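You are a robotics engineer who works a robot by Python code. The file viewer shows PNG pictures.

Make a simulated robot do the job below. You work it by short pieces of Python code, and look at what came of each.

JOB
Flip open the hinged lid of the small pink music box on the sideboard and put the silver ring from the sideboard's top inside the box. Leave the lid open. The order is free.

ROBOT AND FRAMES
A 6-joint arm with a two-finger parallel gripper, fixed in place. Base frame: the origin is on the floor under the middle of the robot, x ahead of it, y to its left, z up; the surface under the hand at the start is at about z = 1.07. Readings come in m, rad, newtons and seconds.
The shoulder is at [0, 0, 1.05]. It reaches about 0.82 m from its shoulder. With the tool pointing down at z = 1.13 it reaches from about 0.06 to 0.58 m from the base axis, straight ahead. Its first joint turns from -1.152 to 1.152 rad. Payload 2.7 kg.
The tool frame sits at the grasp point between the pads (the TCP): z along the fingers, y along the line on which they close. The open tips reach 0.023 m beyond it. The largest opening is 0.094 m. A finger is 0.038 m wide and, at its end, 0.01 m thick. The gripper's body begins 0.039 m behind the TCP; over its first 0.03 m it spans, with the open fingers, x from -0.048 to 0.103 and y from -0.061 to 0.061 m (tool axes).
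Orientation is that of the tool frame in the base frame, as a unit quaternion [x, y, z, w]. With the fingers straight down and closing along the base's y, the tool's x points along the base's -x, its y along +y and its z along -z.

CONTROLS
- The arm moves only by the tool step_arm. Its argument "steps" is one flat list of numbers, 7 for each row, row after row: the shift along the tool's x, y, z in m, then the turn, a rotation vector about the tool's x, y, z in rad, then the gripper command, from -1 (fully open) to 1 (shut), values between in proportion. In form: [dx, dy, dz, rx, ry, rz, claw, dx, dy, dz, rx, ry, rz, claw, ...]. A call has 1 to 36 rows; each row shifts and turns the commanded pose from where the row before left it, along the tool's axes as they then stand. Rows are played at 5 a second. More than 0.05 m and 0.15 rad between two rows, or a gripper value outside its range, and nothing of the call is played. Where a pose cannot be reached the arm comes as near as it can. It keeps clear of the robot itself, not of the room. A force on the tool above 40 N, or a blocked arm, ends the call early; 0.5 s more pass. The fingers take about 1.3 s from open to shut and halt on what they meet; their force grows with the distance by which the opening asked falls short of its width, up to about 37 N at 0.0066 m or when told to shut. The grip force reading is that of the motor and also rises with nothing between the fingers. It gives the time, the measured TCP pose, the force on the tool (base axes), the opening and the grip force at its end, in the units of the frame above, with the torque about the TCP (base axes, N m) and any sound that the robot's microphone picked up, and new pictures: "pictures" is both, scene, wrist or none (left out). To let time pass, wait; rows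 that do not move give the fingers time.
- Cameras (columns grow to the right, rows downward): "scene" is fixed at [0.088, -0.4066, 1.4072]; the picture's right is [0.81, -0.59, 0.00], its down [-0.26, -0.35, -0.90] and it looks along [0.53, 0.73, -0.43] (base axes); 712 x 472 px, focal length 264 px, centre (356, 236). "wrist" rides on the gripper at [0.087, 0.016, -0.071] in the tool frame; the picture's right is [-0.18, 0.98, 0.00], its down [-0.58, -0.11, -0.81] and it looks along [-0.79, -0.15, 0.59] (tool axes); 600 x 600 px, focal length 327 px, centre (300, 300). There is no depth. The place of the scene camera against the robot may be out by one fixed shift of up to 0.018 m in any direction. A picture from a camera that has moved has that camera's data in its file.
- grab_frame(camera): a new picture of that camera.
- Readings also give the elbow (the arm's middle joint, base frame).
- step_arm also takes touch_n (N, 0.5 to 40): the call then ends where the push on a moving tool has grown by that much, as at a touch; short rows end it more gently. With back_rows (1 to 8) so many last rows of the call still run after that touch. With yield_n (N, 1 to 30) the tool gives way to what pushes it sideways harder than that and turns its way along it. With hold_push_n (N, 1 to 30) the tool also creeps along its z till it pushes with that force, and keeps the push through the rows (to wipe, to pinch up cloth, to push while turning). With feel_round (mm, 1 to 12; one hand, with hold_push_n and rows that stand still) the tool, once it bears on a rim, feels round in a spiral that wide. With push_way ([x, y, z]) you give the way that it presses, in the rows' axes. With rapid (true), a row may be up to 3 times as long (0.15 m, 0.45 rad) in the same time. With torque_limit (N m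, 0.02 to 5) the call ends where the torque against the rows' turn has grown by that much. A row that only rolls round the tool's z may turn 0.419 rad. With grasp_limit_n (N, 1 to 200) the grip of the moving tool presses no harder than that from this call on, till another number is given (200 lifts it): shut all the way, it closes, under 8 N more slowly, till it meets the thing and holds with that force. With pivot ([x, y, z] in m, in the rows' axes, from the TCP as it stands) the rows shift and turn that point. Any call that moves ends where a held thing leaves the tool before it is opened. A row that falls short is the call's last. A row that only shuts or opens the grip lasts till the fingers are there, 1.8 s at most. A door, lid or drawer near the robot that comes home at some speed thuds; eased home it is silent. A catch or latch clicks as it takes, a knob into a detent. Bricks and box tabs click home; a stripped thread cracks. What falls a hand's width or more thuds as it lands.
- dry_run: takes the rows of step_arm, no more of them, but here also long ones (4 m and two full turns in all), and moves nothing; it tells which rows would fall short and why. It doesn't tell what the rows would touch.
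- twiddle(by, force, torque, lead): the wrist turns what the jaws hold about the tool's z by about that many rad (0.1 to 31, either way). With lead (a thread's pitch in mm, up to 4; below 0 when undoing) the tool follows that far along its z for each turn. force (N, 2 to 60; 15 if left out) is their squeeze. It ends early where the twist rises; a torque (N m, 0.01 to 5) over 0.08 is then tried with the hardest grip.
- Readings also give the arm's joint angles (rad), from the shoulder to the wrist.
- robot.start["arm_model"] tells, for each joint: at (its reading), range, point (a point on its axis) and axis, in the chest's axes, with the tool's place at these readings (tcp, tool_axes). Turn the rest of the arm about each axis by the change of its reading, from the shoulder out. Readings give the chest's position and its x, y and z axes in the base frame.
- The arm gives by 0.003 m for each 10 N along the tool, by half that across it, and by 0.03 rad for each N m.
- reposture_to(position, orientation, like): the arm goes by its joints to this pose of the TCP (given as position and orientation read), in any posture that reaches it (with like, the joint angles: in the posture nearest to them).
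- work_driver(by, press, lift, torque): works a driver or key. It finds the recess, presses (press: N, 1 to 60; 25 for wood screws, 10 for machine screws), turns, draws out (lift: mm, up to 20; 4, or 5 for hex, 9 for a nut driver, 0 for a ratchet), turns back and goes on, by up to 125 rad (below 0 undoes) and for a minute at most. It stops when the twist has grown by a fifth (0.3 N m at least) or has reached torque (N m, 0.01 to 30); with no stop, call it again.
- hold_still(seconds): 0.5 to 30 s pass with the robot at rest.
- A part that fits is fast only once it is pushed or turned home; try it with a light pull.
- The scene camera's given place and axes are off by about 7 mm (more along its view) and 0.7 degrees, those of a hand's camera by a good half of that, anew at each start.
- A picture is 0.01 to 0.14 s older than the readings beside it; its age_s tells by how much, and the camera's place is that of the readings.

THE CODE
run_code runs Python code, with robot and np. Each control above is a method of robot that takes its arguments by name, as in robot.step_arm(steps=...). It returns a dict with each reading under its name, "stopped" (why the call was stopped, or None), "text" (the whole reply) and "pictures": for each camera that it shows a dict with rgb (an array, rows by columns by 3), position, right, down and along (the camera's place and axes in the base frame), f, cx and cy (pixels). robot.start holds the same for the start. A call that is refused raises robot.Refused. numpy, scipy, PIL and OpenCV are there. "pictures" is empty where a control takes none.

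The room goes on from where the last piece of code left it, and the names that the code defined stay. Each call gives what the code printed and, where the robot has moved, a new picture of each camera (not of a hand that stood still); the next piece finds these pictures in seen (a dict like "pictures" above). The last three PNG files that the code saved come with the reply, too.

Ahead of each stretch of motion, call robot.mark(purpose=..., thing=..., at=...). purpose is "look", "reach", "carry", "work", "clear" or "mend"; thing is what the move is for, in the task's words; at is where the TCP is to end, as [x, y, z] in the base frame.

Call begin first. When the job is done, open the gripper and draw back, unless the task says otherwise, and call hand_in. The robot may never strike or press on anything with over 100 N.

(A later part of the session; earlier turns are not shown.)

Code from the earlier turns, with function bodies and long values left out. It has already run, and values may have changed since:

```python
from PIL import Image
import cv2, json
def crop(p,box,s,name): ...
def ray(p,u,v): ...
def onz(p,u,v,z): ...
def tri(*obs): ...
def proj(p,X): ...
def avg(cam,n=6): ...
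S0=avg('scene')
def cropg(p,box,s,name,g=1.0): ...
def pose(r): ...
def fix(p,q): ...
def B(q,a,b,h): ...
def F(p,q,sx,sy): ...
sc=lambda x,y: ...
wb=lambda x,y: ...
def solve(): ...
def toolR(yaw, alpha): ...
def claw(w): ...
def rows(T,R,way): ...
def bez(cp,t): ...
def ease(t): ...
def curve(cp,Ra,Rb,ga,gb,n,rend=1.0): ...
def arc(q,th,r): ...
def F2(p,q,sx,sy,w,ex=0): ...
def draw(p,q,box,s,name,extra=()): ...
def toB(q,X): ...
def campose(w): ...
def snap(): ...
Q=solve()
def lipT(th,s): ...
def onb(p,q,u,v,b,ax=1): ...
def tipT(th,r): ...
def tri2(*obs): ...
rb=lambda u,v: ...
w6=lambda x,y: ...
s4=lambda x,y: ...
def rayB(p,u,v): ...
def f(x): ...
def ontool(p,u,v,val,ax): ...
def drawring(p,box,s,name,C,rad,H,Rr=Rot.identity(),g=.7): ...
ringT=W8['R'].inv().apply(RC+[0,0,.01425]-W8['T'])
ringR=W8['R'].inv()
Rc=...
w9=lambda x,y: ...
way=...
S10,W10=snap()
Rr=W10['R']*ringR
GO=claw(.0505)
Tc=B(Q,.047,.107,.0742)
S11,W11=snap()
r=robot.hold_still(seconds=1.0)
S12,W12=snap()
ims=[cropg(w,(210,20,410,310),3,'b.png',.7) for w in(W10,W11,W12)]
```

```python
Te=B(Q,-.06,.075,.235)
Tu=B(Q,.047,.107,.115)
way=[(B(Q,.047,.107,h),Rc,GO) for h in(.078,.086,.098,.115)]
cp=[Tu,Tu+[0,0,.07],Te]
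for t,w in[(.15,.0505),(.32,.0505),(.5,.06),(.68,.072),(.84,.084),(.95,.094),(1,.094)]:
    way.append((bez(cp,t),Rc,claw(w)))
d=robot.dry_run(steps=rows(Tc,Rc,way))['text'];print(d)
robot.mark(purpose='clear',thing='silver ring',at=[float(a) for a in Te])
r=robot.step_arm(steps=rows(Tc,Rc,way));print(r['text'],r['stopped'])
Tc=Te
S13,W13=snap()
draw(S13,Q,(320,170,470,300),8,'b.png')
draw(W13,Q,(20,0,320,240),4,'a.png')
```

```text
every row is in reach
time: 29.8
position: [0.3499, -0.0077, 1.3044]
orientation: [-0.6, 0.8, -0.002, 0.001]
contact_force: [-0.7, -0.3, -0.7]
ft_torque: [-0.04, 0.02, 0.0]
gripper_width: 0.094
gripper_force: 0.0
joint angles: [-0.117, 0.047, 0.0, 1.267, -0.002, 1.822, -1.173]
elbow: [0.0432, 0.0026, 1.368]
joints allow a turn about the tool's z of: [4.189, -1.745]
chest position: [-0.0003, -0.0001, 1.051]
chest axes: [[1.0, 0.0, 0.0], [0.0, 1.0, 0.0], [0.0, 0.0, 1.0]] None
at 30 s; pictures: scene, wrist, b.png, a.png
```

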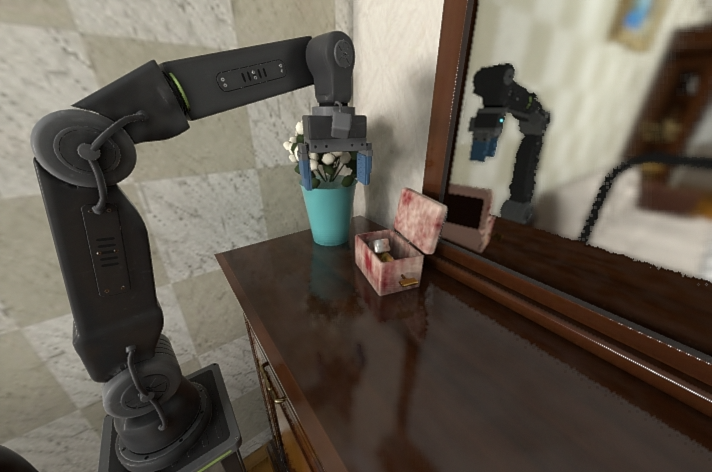

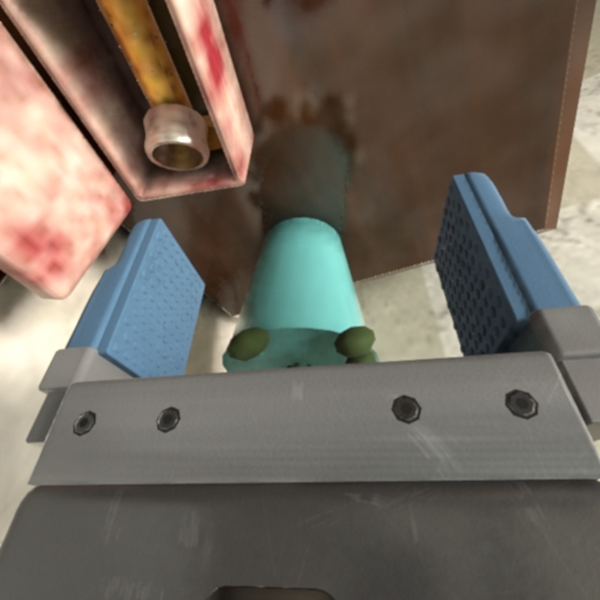

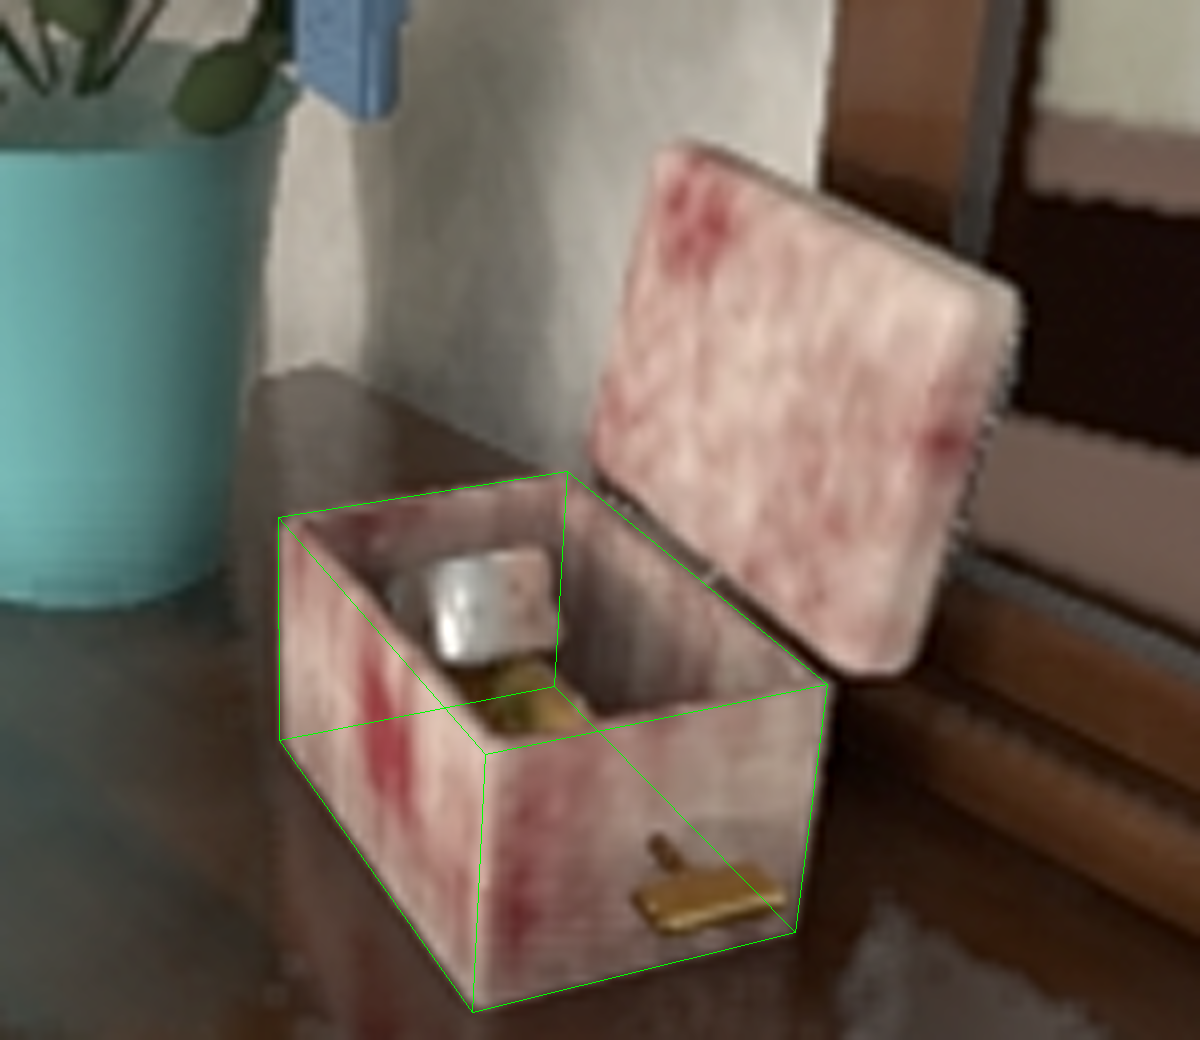

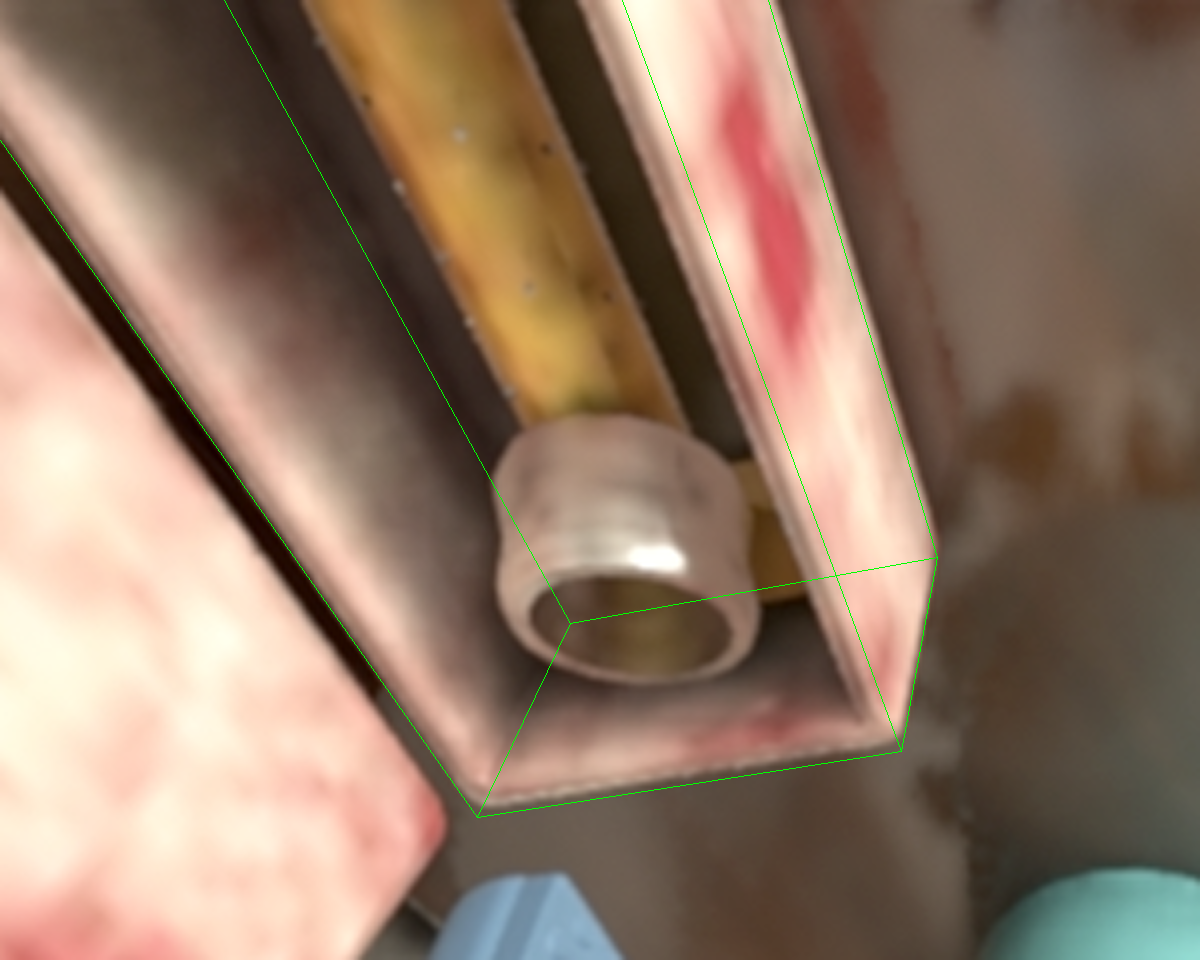

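```python
r=robot.hold_still(seconds=2.0)
S14,W14=snap()
ims=[cropg(w,(110,60,260,210),4,'a.png',.8) for w in(W13,W14)]
Image.fromarray(np.hstack(ims)).save('a.png')
g=lambda p,b:cv2.cvtColor(p['rgb'][b[1]:b[3],b[0]:b[2]],cv2.COLOR_RGB2GRAY).astype(np.float32)
print('ring shift px',cv2.phaseCorrelate(g(W13,(144,104,208,168)),g(W14,(144,104,208,168))))
print('vase shift px',cv2.phaseCorrelate(g(S0,(298,202,346,250)),g(S14,(298,202,346,250))))
X,e=tri((fix(S13,Q),320+495/8,170+550/8),(fix(W13,Q),20+600/4,568/4));print('ring top',toB(Q,X),e,'rim',Q['H'])
```

```text
ring shift px ((0.11432457911721983, 0.13348243281484073), 0.9763676903676242)
vase shift px ((0.023648997867269372, 0.06793108397772585), 0.9998921004848348)
ring top [0.0433 0.0919 0.0778] [0.0032, 0.0032] rim 0.07527166307773536
at 32 s; pictures: scene, wrist, a.png
```

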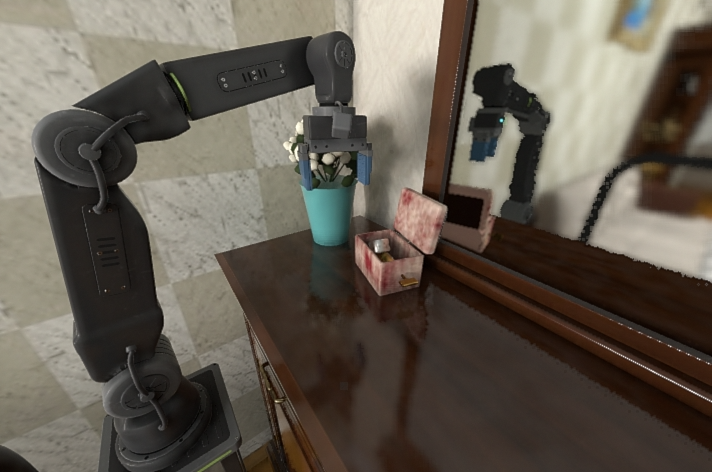

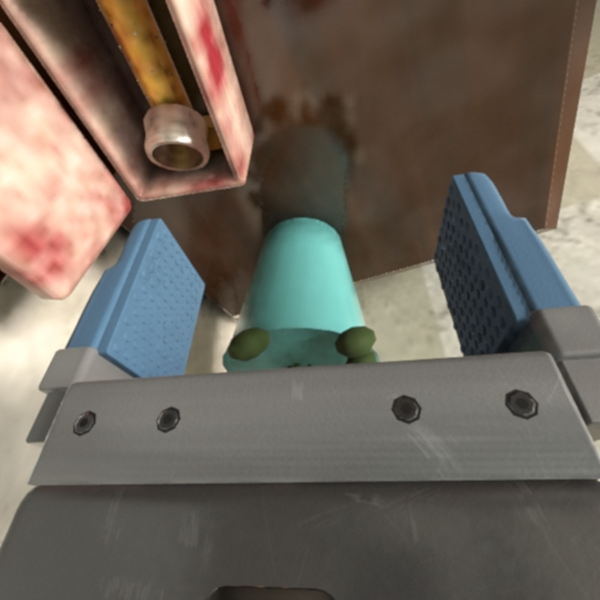

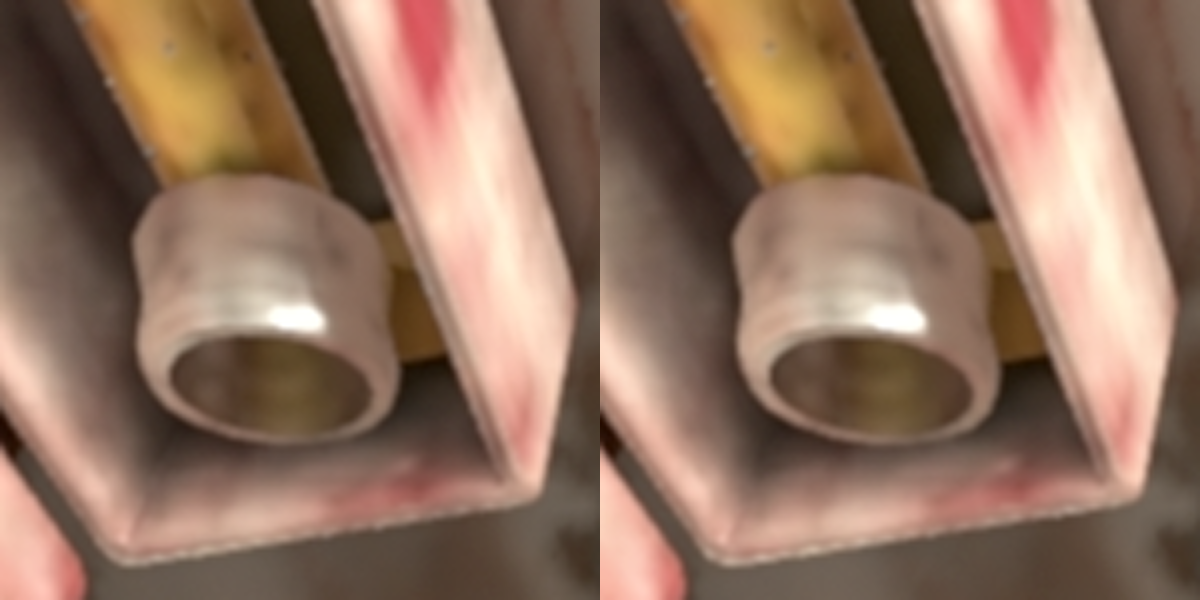

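Request:
hand_in()

```text
Handed in.
```

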